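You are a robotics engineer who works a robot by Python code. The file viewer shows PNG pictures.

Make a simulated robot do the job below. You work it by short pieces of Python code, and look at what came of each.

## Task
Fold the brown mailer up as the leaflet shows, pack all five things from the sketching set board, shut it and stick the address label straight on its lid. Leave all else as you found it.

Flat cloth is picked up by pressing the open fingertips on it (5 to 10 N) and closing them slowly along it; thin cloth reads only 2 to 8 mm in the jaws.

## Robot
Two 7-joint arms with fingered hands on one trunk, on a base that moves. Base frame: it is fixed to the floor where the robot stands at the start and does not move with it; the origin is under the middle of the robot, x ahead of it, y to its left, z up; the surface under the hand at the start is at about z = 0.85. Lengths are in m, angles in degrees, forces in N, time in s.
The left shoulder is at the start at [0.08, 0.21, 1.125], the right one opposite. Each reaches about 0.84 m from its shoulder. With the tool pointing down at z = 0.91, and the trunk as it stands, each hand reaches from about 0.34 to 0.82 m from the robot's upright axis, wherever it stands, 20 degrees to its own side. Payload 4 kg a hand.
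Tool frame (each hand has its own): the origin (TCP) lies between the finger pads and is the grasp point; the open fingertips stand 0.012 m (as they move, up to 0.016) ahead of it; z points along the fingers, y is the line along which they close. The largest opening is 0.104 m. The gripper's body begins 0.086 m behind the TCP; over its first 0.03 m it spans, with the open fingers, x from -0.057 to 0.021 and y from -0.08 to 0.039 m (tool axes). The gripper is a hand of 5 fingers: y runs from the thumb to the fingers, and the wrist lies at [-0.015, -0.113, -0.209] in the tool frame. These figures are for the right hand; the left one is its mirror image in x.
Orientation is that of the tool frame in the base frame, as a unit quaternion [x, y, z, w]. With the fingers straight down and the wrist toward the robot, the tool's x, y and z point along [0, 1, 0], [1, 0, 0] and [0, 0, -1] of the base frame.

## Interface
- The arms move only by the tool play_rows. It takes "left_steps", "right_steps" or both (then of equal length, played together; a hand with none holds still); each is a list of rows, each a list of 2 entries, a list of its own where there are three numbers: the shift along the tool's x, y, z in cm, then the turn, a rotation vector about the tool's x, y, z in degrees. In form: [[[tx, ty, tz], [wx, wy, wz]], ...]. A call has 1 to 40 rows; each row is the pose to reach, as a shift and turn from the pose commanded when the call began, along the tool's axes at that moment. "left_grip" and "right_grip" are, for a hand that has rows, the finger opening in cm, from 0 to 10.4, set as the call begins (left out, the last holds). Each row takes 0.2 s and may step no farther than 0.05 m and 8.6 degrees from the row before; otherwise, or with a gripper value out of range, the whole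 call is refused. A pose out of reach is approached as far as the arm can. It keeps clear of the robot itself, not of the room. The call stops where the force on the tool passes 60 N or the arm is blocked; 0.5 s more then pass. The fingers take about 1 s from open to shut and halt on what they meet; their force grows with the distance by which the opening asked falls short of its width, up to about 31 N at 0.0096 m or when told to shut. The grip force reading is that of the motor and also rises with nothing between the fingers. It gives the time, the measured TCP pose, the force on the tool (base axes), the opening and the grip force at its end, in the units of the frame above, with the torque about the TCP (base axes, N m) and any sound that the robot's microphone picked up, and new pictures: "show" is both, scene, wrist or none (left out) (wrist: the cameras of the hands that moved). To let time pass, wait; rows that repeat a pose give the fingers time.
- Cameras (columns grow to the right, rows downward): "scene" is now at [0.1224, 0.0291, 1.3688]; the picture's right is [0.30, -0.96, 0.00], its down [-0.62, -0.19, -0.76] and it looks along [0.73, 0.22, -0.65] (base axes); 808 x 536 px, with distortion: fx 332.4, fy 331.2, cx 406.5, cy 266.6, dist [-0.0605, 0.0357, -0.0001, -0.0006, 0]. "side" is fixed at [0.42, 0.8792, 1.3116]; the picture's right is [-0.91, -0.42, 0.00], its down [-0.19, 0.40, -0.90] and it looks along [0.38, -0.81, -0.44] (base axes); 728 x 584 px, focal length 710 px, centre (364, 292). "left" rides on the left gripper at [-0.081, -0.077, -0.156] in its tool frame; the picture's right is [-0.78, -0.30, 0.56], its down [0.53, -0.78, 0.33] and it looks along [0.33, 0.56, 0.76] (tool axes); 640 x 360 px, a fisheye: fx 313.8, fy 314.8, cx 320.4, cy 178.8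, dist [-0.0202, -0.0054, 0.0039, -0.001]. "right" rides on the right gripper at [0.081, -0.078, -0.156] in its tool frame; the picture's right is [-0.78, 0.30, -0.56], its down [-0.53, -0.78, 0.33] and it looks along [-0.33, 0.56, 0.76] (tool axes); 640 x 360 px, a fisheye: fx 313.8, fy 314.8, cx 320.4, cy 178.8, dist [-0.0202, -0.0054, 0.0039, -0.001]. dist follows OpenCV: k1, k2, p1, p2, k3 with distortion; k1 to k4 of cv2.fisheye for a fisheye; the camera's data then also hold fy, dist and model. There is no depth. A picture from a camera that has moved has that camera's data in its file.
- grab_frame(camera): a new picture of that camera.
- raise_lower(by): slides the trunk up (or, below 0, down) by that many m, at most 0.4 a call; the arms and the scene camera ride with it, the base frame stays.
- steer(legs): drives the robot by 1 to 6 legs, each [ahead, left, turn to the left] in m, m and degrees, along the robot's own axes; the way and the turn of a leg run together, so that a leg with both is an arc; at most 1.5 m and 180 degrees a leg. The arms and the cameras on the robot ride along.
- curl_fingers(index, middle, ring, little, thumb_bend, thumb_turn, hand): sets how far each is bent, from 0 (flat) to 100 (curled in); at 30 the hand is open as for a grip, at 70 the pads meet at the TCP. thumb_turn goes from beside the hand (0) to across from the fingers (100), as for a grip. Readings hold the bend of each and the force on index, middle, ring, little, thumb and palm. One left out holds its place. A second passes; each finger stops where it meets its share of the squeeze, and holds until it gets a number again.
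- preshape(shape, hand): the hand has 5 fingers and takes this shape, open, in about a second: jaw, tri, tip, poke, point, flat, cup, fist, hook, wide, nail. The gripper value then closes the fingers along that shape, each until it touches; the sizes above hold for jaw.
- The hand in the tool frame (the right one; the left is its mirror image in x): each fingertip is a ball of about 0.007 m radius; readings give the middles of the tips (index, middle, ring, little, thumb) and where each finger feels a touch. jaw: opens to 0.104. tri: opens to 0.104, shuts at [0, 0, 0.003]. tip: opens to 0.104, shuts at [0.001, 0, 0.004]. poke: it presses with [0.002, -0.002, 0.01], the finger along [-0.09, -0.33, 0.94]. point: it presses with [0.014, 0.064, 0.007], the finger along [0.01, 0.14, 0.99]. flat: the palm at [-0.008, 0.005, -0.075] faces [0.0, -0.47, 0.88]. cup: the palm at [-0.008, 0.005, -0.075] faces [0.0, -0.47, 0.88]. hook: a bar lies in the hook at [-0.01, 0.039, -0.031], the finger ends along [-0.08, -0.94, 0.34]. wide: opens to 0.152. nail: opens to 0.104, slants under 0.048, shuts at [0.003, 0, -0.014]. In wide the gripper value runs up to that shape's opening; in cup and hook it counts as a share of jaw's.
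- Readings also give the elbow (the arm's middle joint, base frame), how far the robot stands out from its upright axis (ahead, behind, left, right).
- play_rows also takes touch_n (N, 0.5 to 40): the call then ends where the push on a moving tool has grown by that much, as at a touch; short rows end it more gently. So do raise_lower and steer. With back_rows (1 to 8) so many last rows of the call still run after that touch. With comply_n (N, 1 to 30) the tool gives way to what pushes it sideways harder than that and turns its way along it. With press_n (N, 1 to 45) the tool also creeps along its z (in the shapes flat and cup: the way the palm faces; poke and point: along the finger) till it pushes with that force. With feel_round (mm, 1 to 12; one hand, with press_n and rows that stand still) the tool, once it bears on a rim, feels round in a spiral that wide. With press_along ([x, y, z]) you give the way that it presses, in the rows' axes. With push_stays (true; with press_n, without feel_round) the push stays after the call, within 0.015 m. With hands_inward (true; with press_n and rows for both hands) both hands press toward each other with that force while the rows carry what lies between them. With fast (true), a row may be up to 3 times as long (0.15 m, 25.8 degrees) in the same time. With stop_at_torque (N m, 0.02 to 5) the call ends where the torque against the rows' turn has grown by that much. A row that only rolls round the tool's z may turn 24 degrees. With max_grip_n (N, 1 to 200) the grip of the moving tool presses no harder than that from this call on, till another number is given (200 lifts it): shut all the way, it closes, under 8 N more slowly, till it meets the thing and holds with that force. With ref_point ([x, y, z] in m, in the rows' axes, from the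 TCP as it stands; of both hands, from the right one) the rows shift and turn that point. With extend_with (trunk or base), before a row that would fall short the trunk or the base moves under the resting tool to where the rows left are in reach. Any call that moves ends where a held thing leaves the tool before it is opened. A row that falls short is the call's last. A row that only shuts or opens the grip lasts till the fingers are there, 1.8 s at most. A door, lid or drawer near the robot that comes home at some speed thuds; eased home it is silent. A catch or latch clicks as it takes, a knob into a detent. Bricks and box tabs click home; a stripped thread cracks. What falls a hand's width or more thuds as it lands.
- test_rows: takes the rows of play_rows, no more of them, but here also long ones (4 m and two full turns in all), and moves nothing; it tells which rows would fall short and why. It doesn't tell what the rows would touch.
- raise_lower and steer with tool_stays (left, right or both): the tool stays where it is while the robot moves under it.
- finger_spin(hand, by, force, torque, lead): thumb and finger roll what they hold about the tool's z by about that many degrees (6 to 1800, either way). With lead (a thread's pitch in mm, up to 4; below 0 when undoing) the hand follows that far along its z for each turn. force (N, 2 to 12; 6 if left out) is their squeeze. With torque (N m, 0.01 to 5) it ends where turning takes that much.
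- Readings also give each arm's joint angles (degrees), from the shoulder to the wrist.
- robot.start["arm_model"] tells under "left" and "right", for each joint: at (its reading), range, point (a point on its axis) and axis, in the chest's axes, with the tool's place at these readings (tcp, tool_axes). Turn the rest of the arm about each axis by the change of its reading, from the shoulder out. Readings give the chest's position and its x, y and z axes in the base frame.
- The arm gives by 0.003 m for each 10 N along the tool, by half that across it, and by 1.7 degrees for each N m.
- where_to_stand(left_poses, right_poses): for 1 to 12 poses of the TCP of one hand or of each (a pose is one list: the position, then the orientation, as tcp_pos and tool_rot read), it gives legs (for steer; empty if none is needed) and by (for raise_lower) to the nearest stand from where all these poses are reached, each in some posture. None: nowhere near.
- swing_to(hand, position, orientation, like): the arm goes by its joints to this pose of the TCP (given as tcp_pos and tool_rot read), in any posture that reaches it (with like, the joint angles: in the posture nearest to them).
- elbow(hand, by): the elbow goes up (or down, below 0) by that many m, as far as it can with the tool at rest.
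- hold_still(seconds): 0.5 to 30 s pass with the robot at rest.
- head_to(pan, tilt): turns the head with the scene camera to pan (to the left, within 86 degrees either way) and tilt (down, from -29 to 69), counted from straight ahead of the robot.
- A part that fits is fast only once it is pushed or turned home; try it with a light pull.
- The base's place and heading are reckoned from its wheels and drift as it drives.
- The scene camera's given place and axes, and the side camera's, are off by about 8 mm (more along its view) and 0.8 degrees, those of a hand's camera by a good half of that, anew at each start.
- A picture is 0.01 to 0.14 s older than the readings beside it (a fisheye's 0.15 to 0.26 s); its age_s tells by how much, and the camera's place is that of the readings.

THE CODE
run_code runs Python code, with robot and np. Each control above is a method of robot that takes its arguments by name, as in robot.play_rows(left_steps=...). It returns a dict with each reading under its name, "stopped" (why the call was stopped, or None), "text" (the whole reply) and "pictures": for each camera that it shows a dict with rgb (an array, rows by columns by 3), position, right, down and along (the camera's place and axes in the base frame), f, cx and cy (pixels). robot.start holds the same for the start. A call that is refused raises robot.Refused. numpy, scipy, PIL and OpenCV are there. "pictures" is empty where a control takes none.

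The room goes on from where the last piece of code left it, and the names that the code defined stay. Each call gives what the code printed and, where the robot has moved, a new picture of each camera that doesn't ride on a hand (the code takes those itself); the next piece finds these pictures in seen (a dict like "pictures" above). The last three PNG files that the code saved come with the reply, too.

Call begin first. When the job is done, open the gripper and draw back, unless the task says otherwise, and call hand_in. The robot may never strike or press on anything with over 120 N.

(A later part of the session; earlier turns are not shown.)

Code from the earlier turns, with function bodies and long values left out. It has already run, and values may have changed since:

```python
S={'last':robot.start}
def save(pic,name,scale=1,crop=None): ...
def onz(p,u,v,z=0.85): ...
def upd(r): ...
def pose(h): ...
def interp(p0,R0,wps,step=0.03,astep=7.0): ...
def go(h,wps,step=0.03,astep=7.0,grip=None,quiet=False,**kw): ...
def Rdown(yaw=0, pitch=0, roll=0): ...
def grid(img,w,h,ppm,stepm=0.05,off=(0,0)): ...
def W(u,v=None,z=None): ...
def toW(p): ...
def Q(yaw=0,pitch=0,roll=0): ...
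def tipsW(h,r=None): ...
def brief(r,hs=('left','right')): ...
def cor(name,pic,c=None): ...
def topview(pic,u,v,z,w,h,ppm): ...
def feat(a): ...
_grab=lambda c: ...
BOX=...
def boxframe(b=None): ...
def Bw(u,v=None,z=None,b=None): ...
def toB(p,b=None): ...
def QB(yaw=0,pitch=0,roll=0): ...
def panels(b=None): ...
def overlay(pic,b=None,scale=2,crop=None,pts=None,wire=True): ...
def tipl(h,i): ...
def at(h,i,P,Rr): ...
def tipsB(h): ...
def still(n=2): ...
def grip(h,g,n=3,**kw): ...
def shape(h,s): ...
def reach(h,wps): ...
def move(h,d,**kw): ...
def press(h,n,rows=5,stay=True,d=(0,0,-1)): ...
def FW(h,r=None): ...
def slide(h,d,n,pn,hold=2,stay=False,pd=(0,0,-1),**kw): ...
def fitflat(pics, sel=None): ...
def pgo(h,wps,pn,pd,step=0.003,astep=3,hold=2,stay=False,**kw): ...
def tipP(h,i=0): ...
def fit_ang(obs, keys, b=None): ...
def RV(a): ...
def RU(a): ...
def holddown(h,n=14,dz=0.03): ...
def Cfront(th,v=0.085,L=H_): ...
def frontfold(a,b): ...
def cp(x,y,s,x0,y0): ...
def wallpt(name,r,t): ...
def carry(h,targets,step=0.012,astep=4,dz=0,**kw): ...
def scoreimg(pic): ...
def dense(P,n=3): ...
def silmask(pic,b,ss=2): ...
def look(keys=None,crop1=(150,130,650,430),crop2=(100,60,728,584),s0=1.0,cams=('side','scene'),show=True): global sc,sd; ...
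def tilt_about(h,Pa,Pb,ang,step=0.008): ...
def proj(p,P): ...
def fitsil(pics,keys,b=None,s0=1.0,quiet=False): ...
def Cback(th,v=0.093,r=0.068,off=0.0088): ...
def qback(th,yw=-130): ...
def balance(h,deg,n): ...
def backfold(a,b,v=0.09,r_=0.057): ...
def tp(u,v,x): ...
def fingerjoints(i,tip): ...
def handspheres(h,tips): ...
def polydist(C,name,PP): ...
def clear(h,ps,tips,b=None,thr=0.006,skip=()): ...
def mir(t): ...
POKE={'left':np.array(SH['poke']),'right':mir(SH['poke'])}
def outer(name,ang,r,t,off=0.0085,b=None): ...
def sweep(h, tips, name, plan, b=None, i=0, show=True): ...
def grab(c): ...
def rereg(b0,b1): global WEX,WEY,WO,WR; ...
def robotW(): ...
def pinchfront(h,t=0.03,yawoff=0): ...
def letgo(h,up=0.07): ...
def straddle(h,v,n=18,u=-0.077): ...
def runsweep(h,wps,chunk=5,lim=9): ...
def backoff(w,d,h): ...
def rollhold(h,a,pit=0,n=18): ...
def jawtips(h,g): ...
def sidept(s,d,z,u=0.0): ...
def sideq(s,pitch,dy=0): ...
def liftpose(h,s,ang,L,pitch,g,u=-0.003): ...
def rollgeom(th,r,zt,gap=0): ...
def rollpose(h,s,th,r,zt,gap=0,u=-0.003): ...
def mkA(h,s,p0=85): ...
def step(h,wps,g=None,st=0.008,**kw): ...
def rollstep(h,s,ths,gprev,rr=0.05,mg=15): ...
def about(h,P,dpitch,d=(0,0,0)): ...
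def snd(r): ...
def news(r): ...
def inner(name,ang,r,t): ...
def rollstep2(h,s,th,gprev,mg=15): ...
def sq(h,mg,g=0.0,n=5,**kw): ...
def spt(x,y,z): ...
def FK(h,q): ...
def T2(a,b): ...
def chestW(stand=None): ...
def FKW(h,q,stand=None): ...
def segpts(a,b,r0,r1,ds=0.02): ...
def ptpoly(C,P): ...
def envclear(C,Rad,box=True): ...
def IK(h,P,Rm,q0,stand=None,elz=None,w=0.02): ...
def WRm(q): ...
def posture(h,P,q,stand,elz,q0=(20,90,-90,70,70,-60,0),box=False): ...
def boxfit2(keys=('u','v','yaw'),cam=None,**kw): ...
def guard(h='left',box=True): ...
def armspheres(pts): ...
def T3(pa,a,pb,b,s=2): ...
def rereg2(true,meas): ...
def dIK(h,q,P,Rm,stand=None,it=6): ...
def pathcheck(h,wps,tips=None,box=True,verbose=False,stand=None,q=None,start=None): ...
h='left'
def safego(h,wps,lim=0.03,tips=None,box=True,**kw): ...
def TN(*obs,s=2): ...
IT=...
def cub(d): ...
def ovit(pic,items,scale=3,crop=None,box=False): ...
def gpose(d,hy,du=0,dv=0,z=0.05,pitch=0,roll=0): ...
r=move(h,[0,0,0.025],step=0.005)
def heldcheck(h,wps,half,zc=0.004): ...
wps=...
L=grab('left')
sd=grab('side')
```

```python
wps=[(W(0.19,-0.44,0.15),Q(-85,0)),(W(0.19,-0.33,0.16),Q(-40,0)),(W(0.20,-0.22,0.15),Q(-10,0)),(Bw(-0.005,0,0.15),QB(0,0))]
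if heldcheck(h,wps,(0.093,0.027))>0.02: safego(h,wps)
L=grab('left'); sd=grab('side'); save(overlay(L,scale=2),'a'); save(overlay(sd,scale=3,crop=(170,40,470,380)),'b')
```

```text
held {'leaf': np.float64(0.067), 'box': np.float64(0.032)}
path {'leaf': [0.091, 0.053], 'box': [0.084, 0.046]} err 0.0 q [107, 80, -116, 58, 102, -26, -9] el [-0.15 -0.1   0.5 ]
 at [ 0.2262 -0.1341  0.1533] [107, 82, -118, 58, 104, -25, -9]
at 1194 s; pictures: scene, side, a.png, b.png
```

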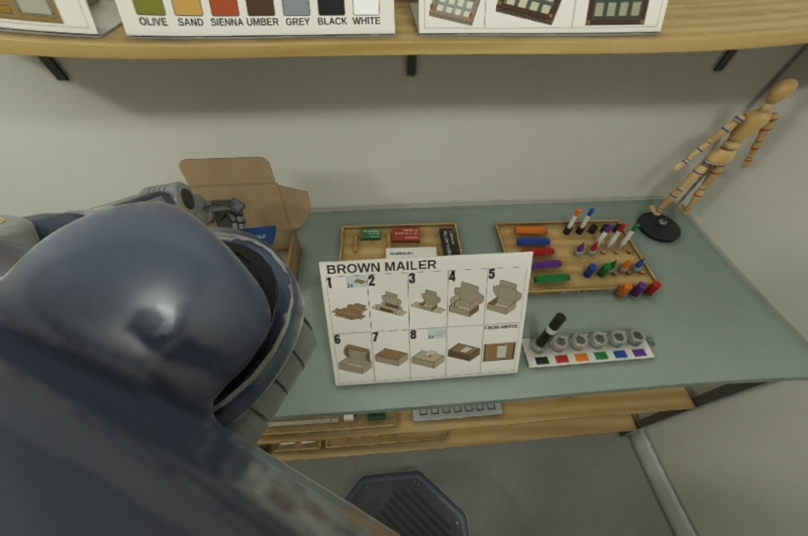

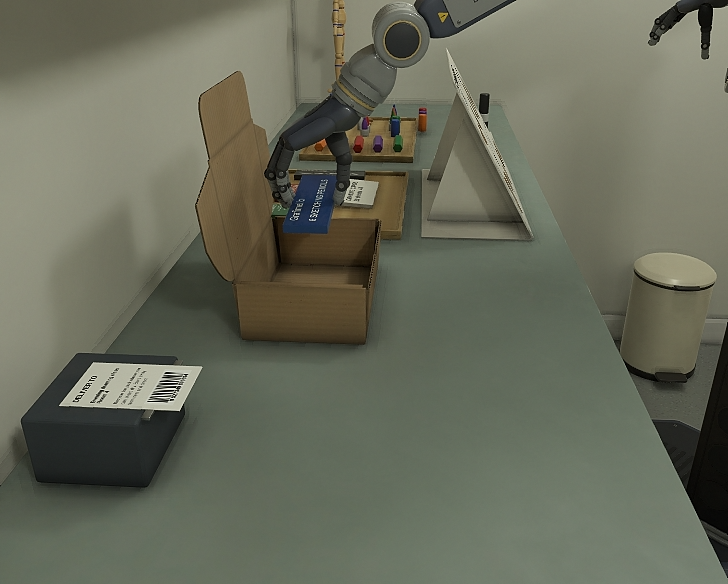

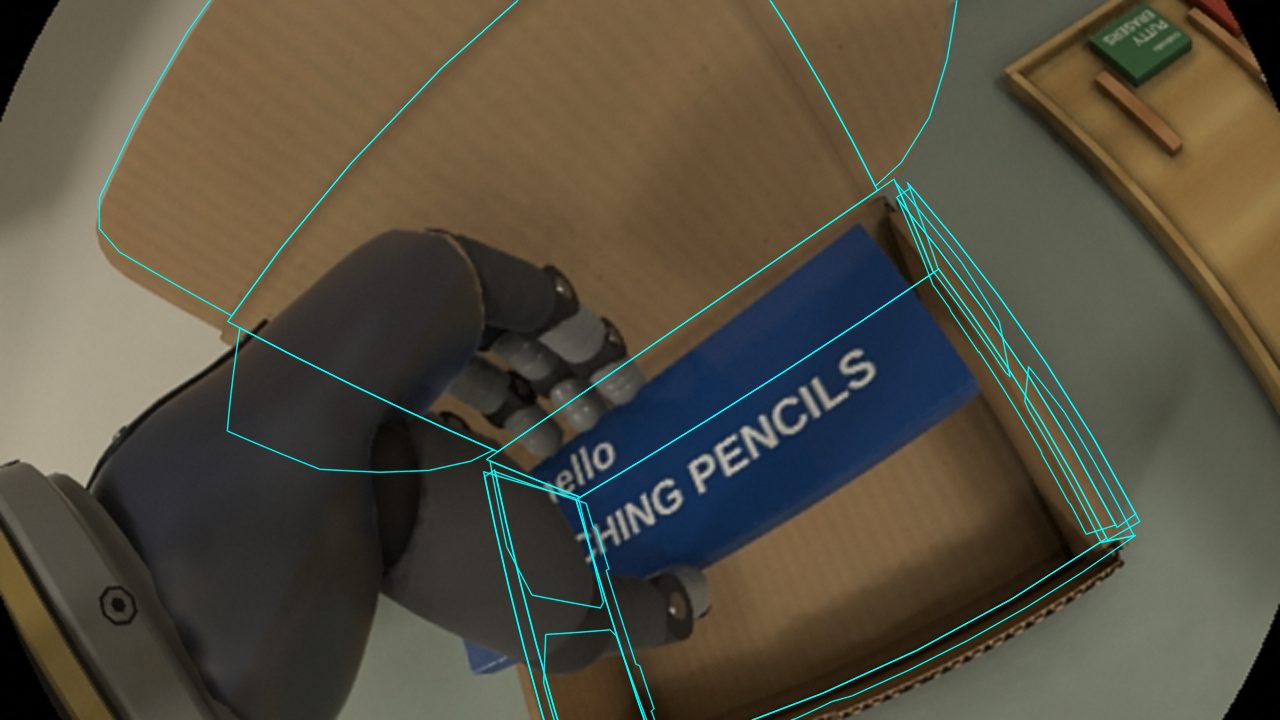

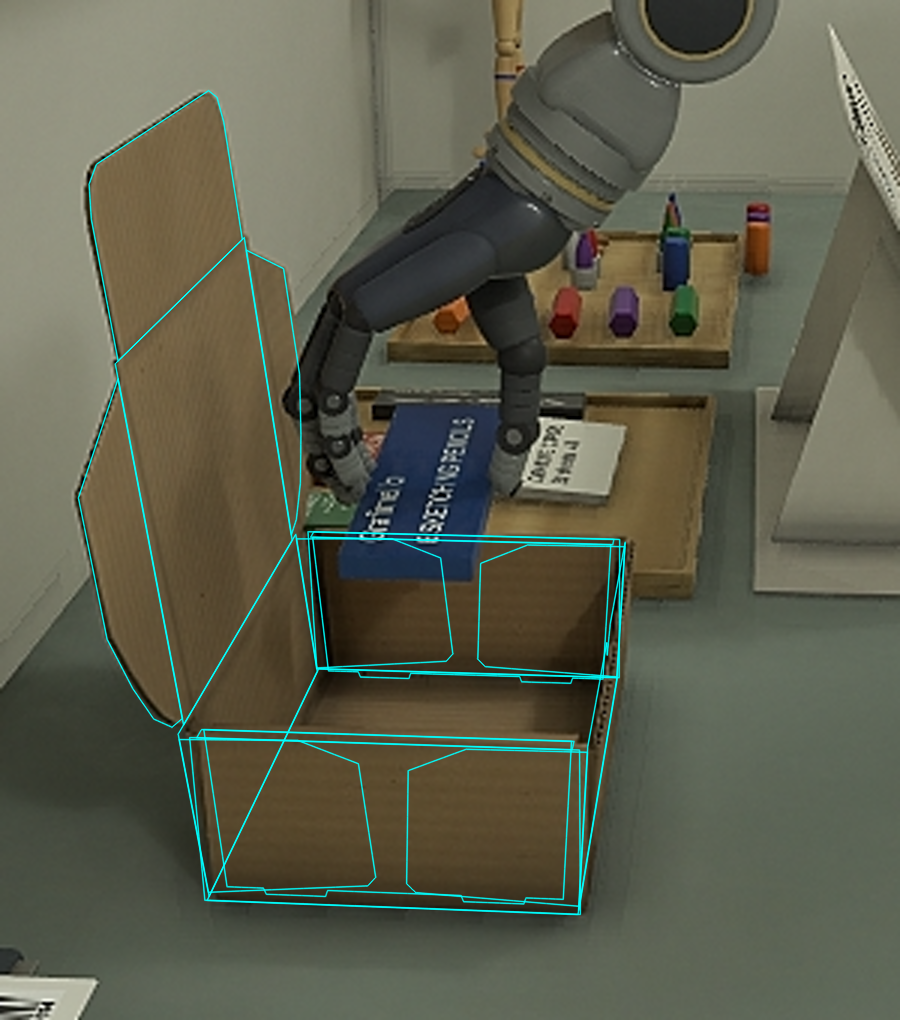

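```python
def px(x,y,s=2): return ((x+.5)/s-.5,(y+.5)/s-.5)
b_=dict(BOX)
fit_ang([(L,'front',1,*px(1120,564)),(L,'lid',2,*px(222,337)),(L,'back',1,*px(887,198)),(L,'iR',1,*px(1066,543)),(L,'sR',1,*px(1131,538))],['u','v','yaw','front','back'],b_)
b2=dict(BOX); fitsil([L],['u','v','yaw','front','back'],b2,s0=0.7)
save(overlay(L,b_,scale=2),'a'); save(L,'b',4,(400,60,640,330))
```

```text
{'u': np.float64(0.2311), 'v': np.float64(-0.13), 'yaw': np.float64(-4.4391), 'front': np.float64(84.2348), 'back': np.float64(86.4345)} res [ 1.3 -0.6 -1.4  0.5  0.1 -3.3  3.5  1.8 -4.1  0.7]
sil {'u': 0.2275, 'v': -0.13, 'yaw': -3.8, 'front': 84.9, 'back': 85.0}
at 1194 s; pictures: a.png, b.png
```

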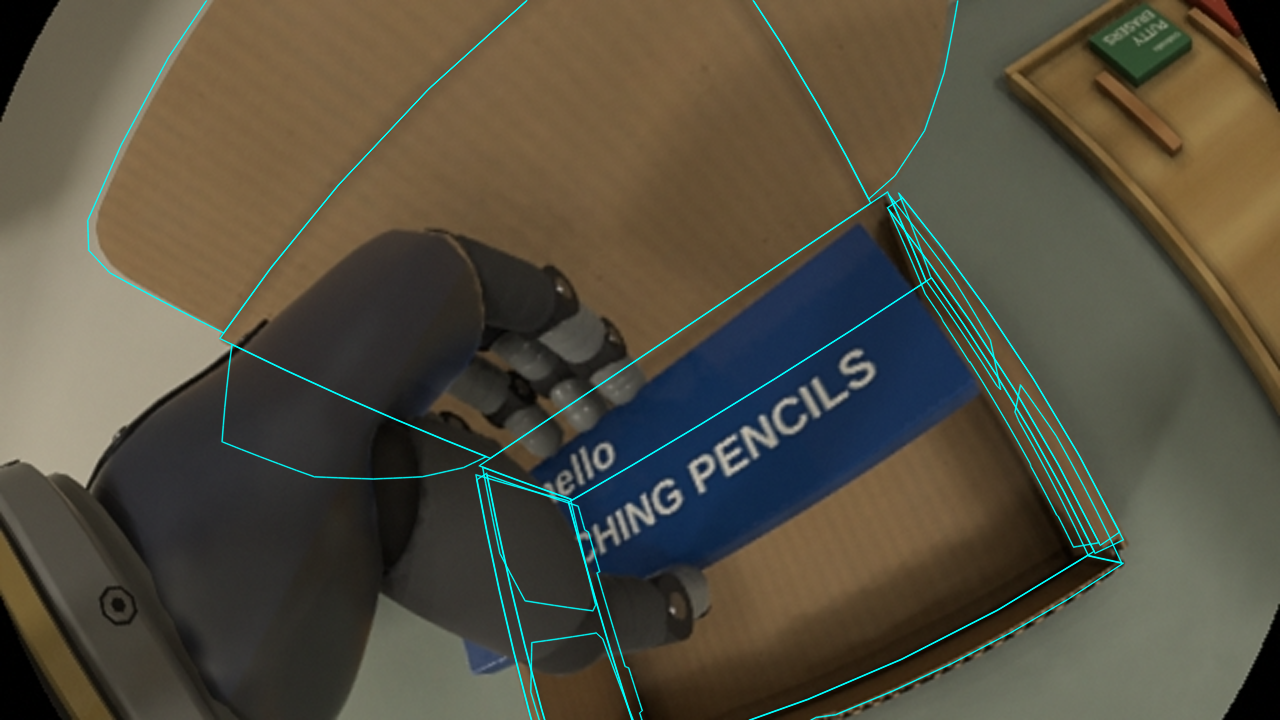

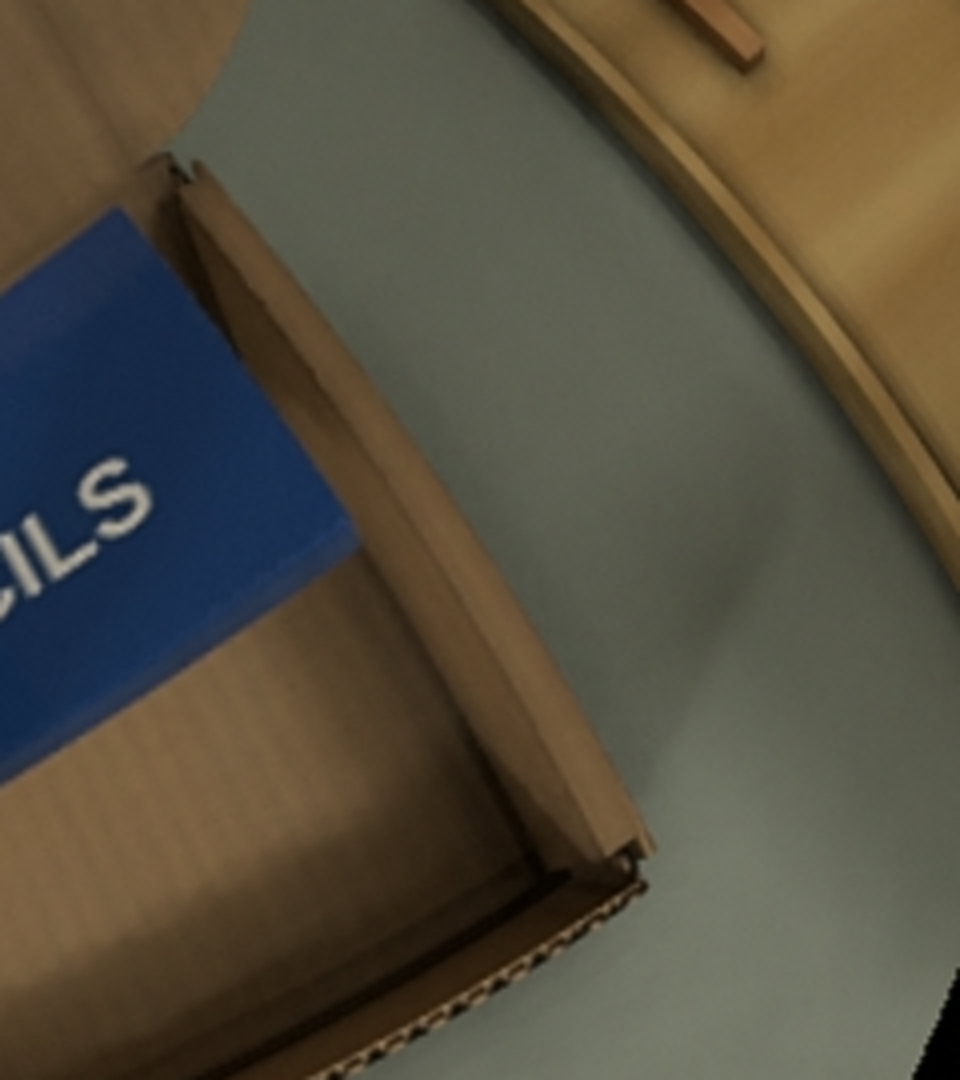

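```python
BOX.update(u=0.229,v=-0.130,yaw=-4,front=84.5,back=85.5)
T=np.array(S['last']['left_fingertips'])
for u in (0.012,0.016,0.02): print(u,clear(h,(Bw(u,0,0.014),QB(0,0)),jawtips(h,6.0),thr=0.01))
safego(h,[(Bw(0.016,0,0.13),QB(0,0))],lim=0.01)
upd(robot.raise_lower(by=-0.06)); print(guard())
r=safego(h,[(Bw(0.016,0,0.028),QB(0,0))],lim=0.0,step=0.008,touch_n=3)
L=grab('left'); save(overlay(L,scale=2),'a')
```

```text
0.012 ['base/index3:2', 'table/index3:4']
0.016 ['base/index3:2', 'back/middle1:9', 'table/index3:4']
0.02 ['base/index3:2', 'back/middle1:5', 'table/index3:4']
path {'box': [0.117, 0.022]} err 0.0 q [102, 76, -114, 48, 107, -27, -17] el [-0.14 -0.11  0.48]
 at [ 0.2433 -0.133   0.1318] [103, 77, -114, 49, 106, -27, -16]  
{'box': (np.float64(0.112), np.float64(0.018))}
path {'box': [0.069, 0.014]} err 0.0 q [99, 70, -111, 41, 108, -26, -24] el [-0.13 -0.12  0.38]
 at [ 0.2439 -0.1314  0.0298] [100, 69, -110, 41, 107, -26, -24]
at 1198 s; pictures: scene, side, a.png
```

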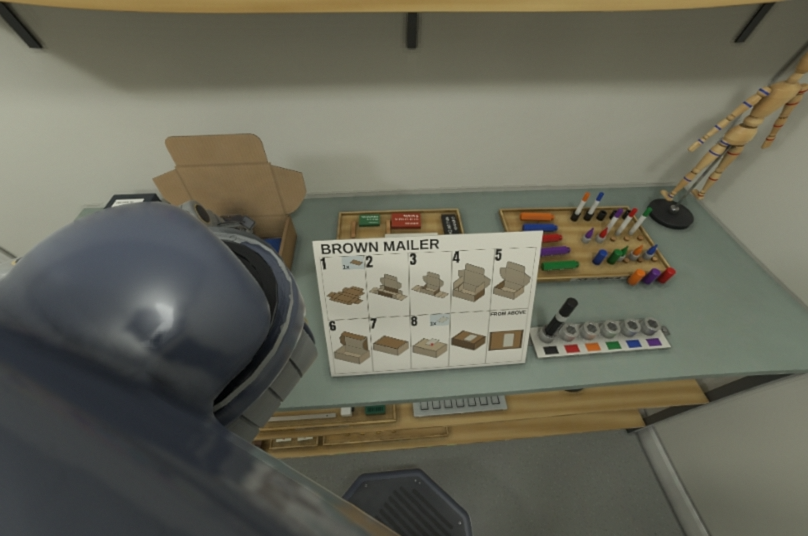

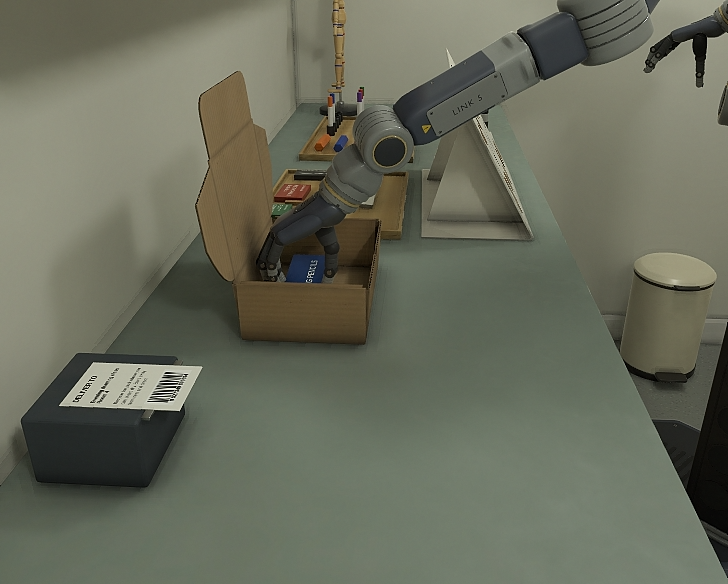

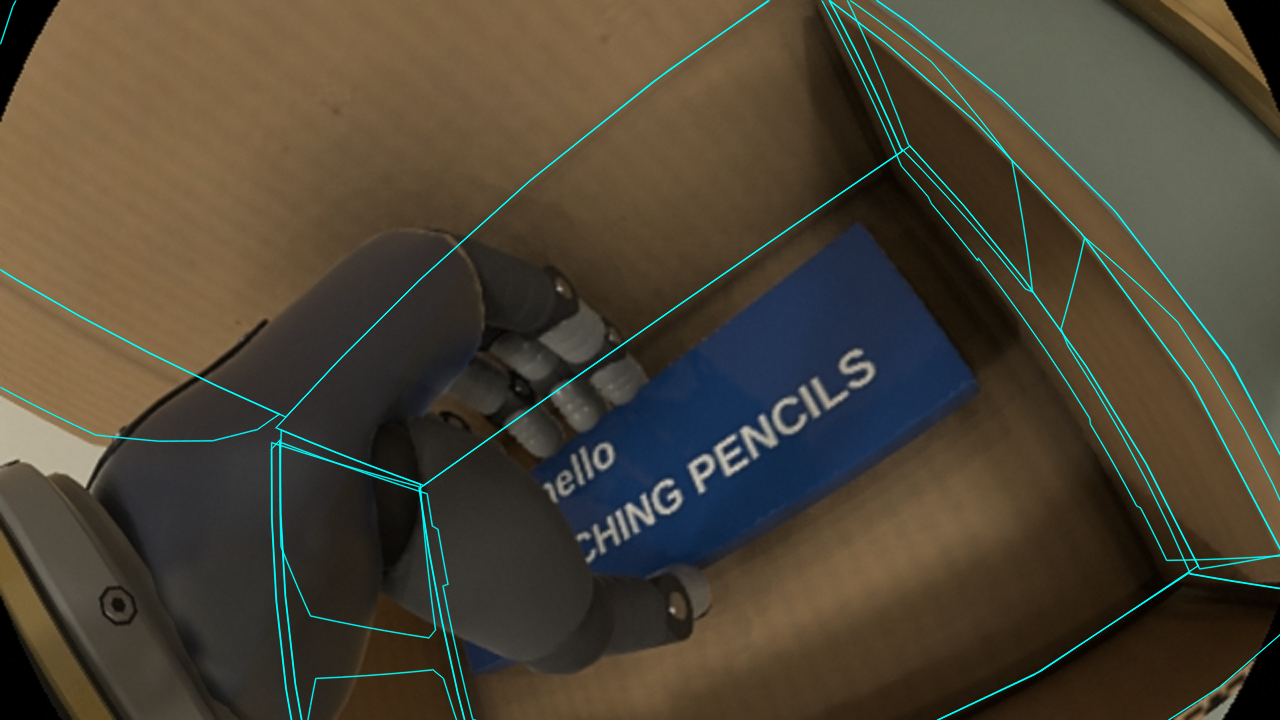

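```python
r=move(h,[0,0,-0.022],step=0.003,touch_n=2.0); print(tipsB(h))
r=grip(h,6.3,n=4); print(r.get('heard'))
move(h,[0,0,0.03],step=0.006,quiet=True); 
safego(h,[(Bw(-0.01,0,0.125),QB(0,0))],lim=0.005,step=0.015)
L=grab('left'); save(overlay(L,scale=2),'a')
```

```text
t=1199.9 stop=stopped in row 7 (left hand): the force on the tool changed by as much as was asked; the commanded pose now lies on the row's line, as far along as the tool got
 left: tcpW=[ 0.2453 -0.1292  0.0164] F=[-0.3 -0.2 -0.2] w=0.0494 ff=[6.7, 4.3, 2.1, 0.0, 12.3, 0.0] q=[99, 68, -110, 38, 110, -26, -29] elW=[-0.13 -0.13  0.38]
[[ 0.0472 -0.0057  0.0108]
 [ 0.0488  0.0134  0.0106]
 [ 0.0489  0.0284  0.0156]
 [ 0.0448  0.0435  0.0272]
 [-0.0162  0.0003  0.0126]]
None
path {'box': [0.1, 0.018]} err 0.0 q [106, 90, -126, 62, 118, -22, -13] el [-0.15 -0.1   0.5 ]
 at [ 0.2184 -0.1286  0.1272] [107, 90, -125, 63, 117, -23, -13]
at 1205 s; pictures: scene, side, a.png
```

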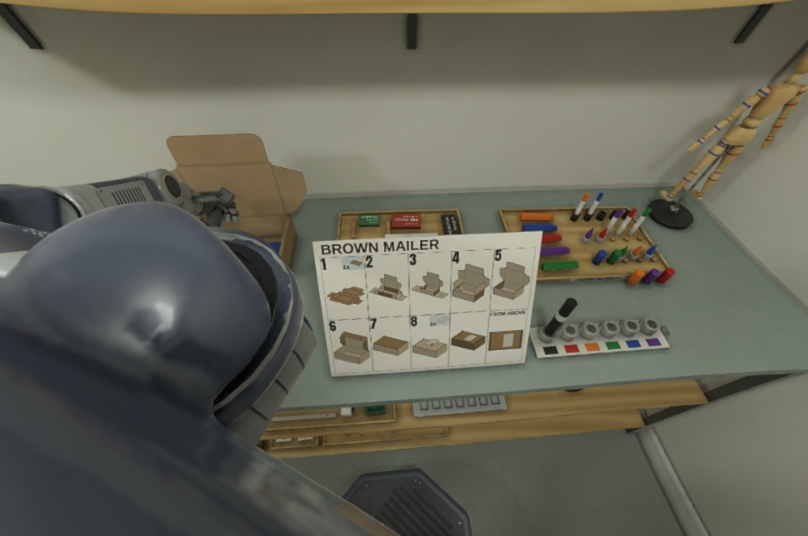

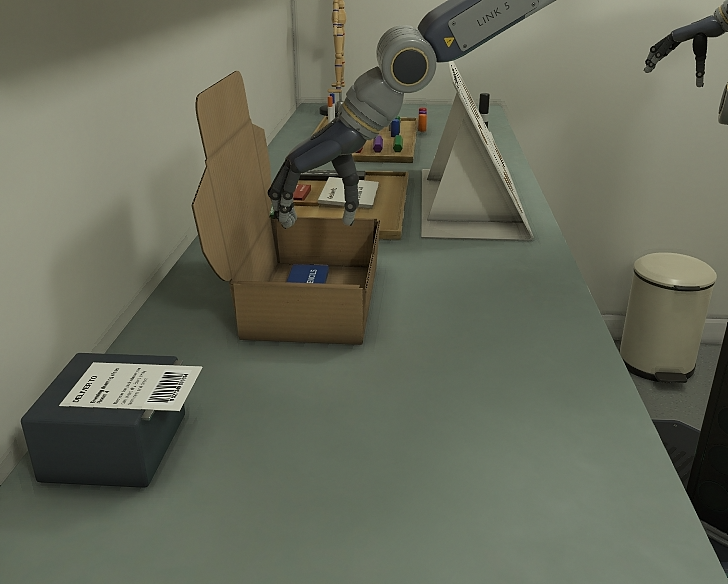

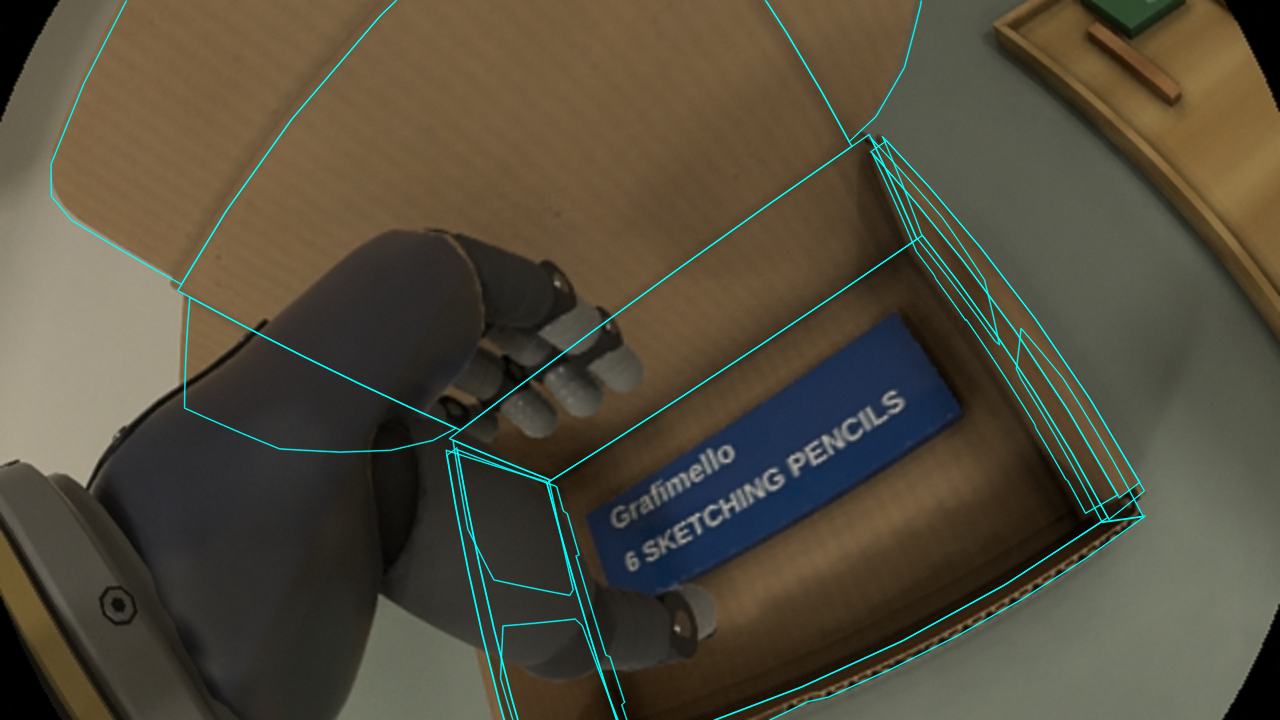

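```python
fitsil([L],['u','v','yaw'],s0=0.5)
for p_ in ((898,312),(963,411),(587,514)): print(toB(onz(L,*px(*p_),0.85+0.014)))
shape(h,'poke')
w1=at(h,POKE[h][0],Bw(-0.028,0.0,0.0115),QB(0,15)); w2=at(h,POKE[h][0],Bw(0.010,0.0,0.0115),QB(0,15)); w0=(w1[0]+[0,0,0.09],w1[1])
for w in (w0,w1,w2): print(clear(h,w,POKE[h],thr=0.012))
pathcheck(h,[w0,w1,w2])
```

```text
sil {'u': 0.2285, 'v': -0.1305, 'yaw': -4.0}
[ 0.0467 -0.0906  0.0125]
[-0.0087 -0.0914  0.0125]
[0.0432 0.0954 0.0125]
[]
['base/index3:3', 'front/thumb1:-11', 'table/index3:6']
['base/index3:3', 'table/index3:6']
path {'box': [0.028, -0.01]} err 0.0164 q [98, 75, -147, 47, 75, 16, 38] el [-0.11 -0.12  0.43]
at 1207 s; pictures: scene, side
```

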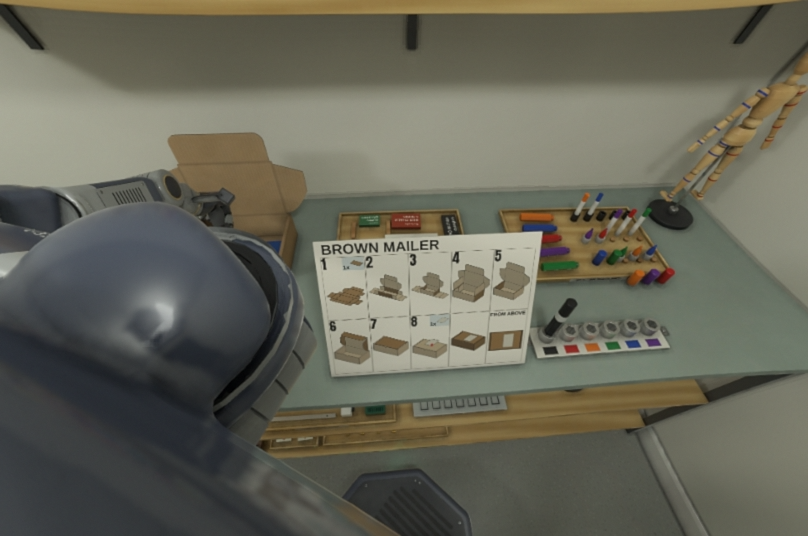

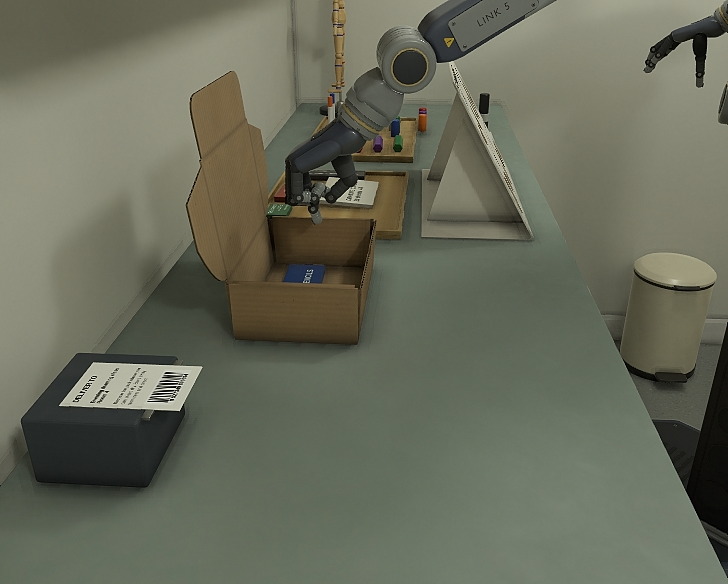

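```python
L=grab('left'); fitsil([L],['u','v','yaw'],s0=0.7); save(overlay(L,scale=2),'a')
pts_=[toB(onz(L,*px(*p_),0.85+0.014)) for p_ in ((898,312),)]
w1=at(h,POKE[h][0],Bw(-0.027,0.002,0.0115),QB(0,0)); w2=at(h,POKE[h][0],Bw(0.008,0.002,0.0115),QB(0,0)); w0=(w1[0]+[0,0,0.07],w1[1])
for w in (w0,w1,w2): print(clear(h,w,POKE[h],thr=0.012))
pathcheck(h,[w0,w1,w2]); print(reach(h,[w0,w1,w2]))
```

```text
sil {'u': 0.2369, 'v': -0.1305, 'yaw': -4.5}
[]
['base/index3:3', 'front/thumb1:4', 'table/index3:6']
['base/index3:3', 'table/index3:6']
path {'box': [0.051, 0.006]} err 0.0 q [98, 70, -117, 37, 122, -23, -34] el [-0.12 -0.13  0.39]
True
at 1207 s; pictures: scene, side, a.png
```

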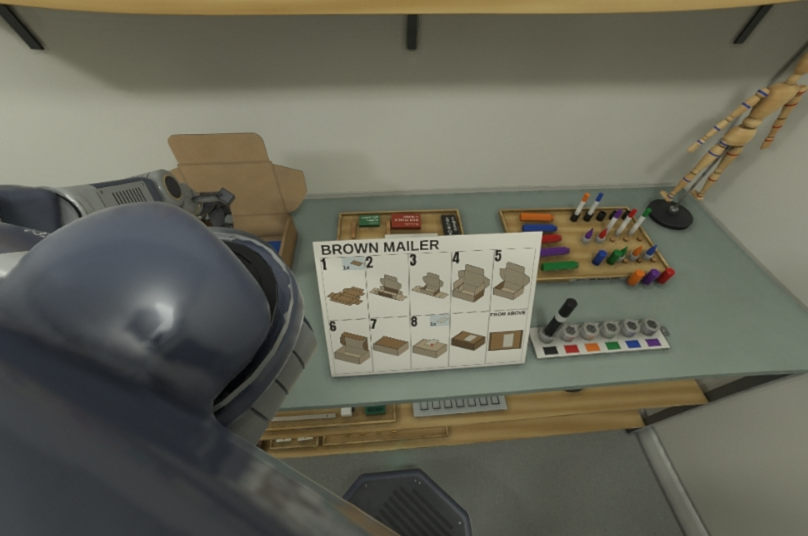

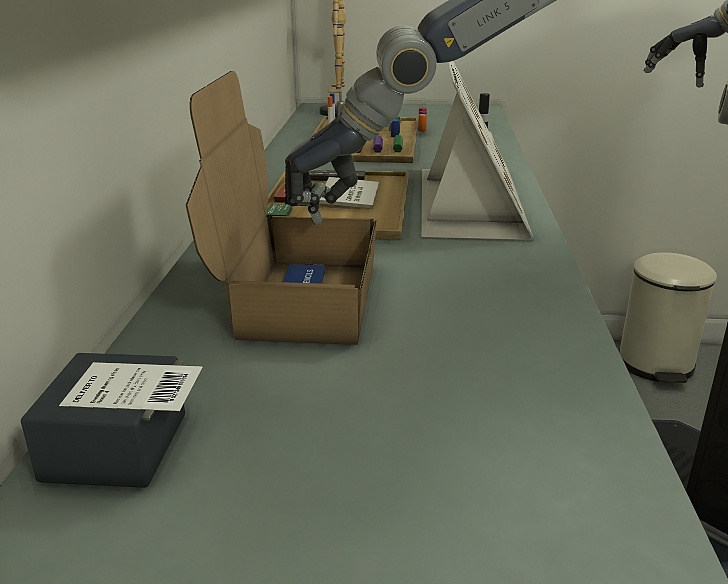

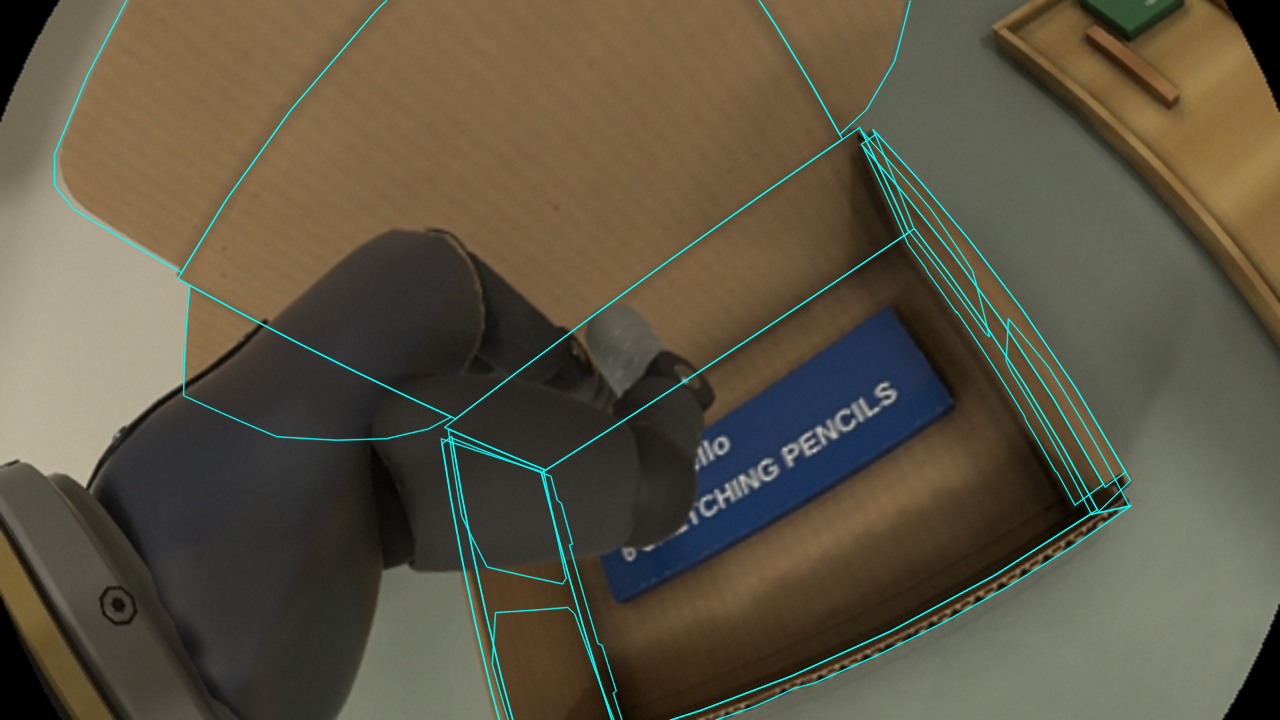

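```python
w1=at(h,POKE[h][0],Bw(-0.025,0.002,0.0125),QB(0,0)); w2=at(h,POKE[h][0],Bw(0.008,0.002,0.0125),QB(0,0)); w0=(w1[0]+[0,0,0.07],w1[1])
go(h,[w0],step=0.015,quiet=True); r=go(h,[w1],step=0.006,touch_n=2.5); 
if not r['stopped']: r=go(h,[w2],step=0.004,touch_n=2.5); print(tipsB(h)[0])
move(h,[-0.006,0,0.01],quiet=True); go(h,[(Bw(-0.02,0,0.125),QB(0,0))],step=0.015,quiet=True)
L=grab('left'); fitsil([L],['u','v','yaw'],s0=0.7); save(overlay(L,scale=2),'a')
```

```text
t=1211.6 stop=None
 left: tcpW=[ 0.2085 -0.1255  0.0168] F=[0.2 0.5 0.2] w=0.0 ff=[0.1, 0.1, 0.0, 0.0, 0.0, 0.0] q=[105, 74, -124, 49, 120, -18, -27] elW=[-0.15 -0.11  0.41]
t=1213.9 stop=None
 left: tcpW=[ 0.2437 -0.1286  0.0198] F=[-0.3 -0.7  0.7] w=0.0 ff=[0.8, 0.0, 0.0, 0.1, 0.1, 0.0] q=[98, 71, -118, 38, 124, -23, -34] elW=[-0.12 -0.13  0.39]
[ 0.0059 -0.0005  0.015 ]
sil {'u': 0.2348, 'v': -0.1291, 'yaw': -4.5}
at 1217 s; pictures: scene, side, a.png
```

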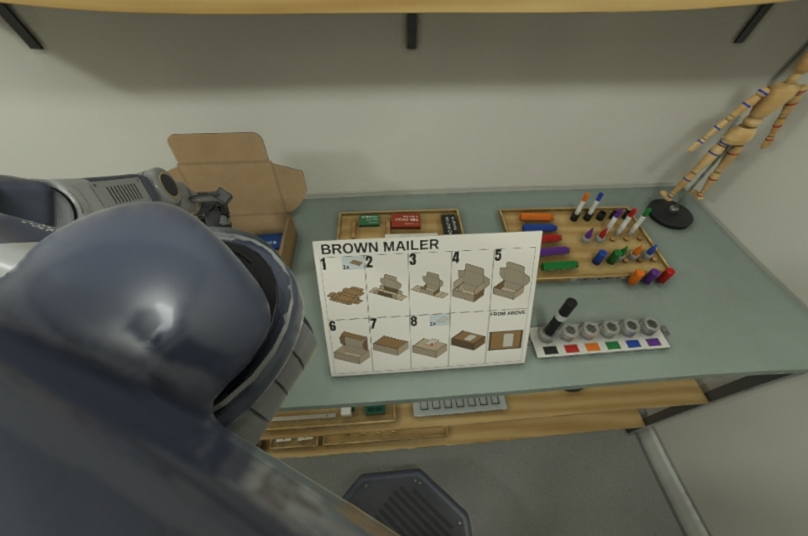

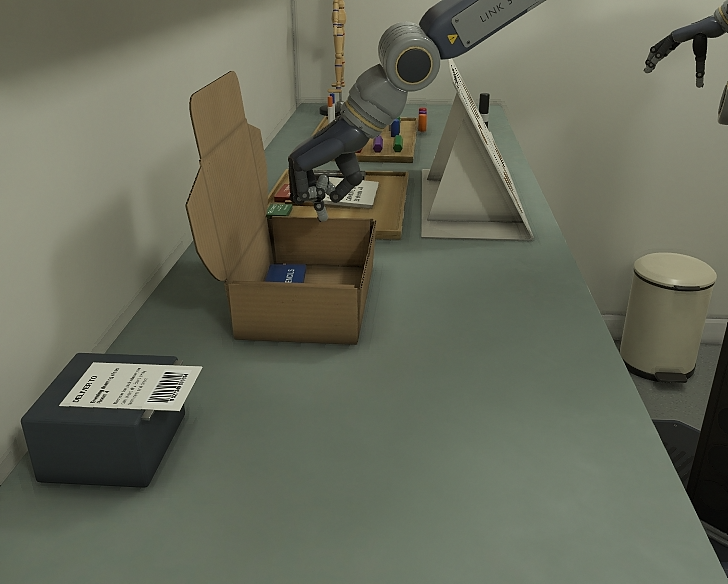

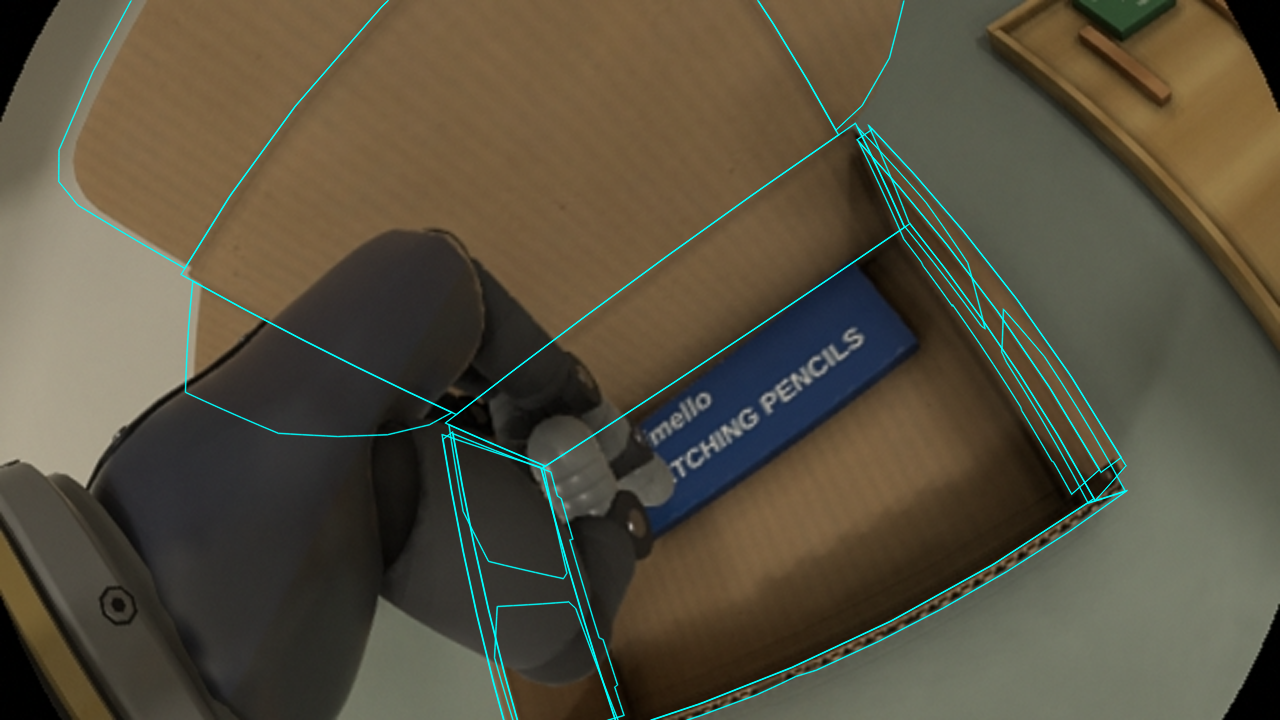

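```python
upd(robot.raise_lower(by=0.06))
safego(h,[(W(0.17,-0.2,0.18),Q(-4,0))]); shape(h,'jaw'); grip(h,6.0,n=3)
g_=IT['green']
safego(h,[(W(0.22,-0.33,0.17),Q(-4,0)),(W(0.26,-0.43,0.14),Q(-4,0)),(W(0.29,-0.45,0.10),Q(-4,0))])
L6=grab('left'); save(ovit(L6,[IT['green'],IT['red'],IT['black']],2),'a'); save(topview(L6,0.28,-0.54,0.021,0.30,0.22,4000),'b')
```

```text
path {'box': [0.165, 0.083]} err 0.0 q [102, 101, -141, 84, 72, -8, 49] el [-0.13 -0.11  0.61]
left hand would fall short: row 1 (row 1: the arm would meet the robot's body; short by 0.015 m and 0.0 degrees; another posture of the arm reaches the last pose; with extend_with the robot looks for a place from which the rows are in reach)
NOT MOVED
path {'leaf': [0.093, 0.095], 'box': [0.117, 0.031]} err 0.0 q [60, 79, -131, 50, 65, -26, 67] el [-0.   -0.28  0.5 ]
 at [ 0.2892 -0.4508  0.1008] [64, 76, -123, 51, 59, -29, 64]
at 1224 s; pictures: scene, side, a.png, b.png
```

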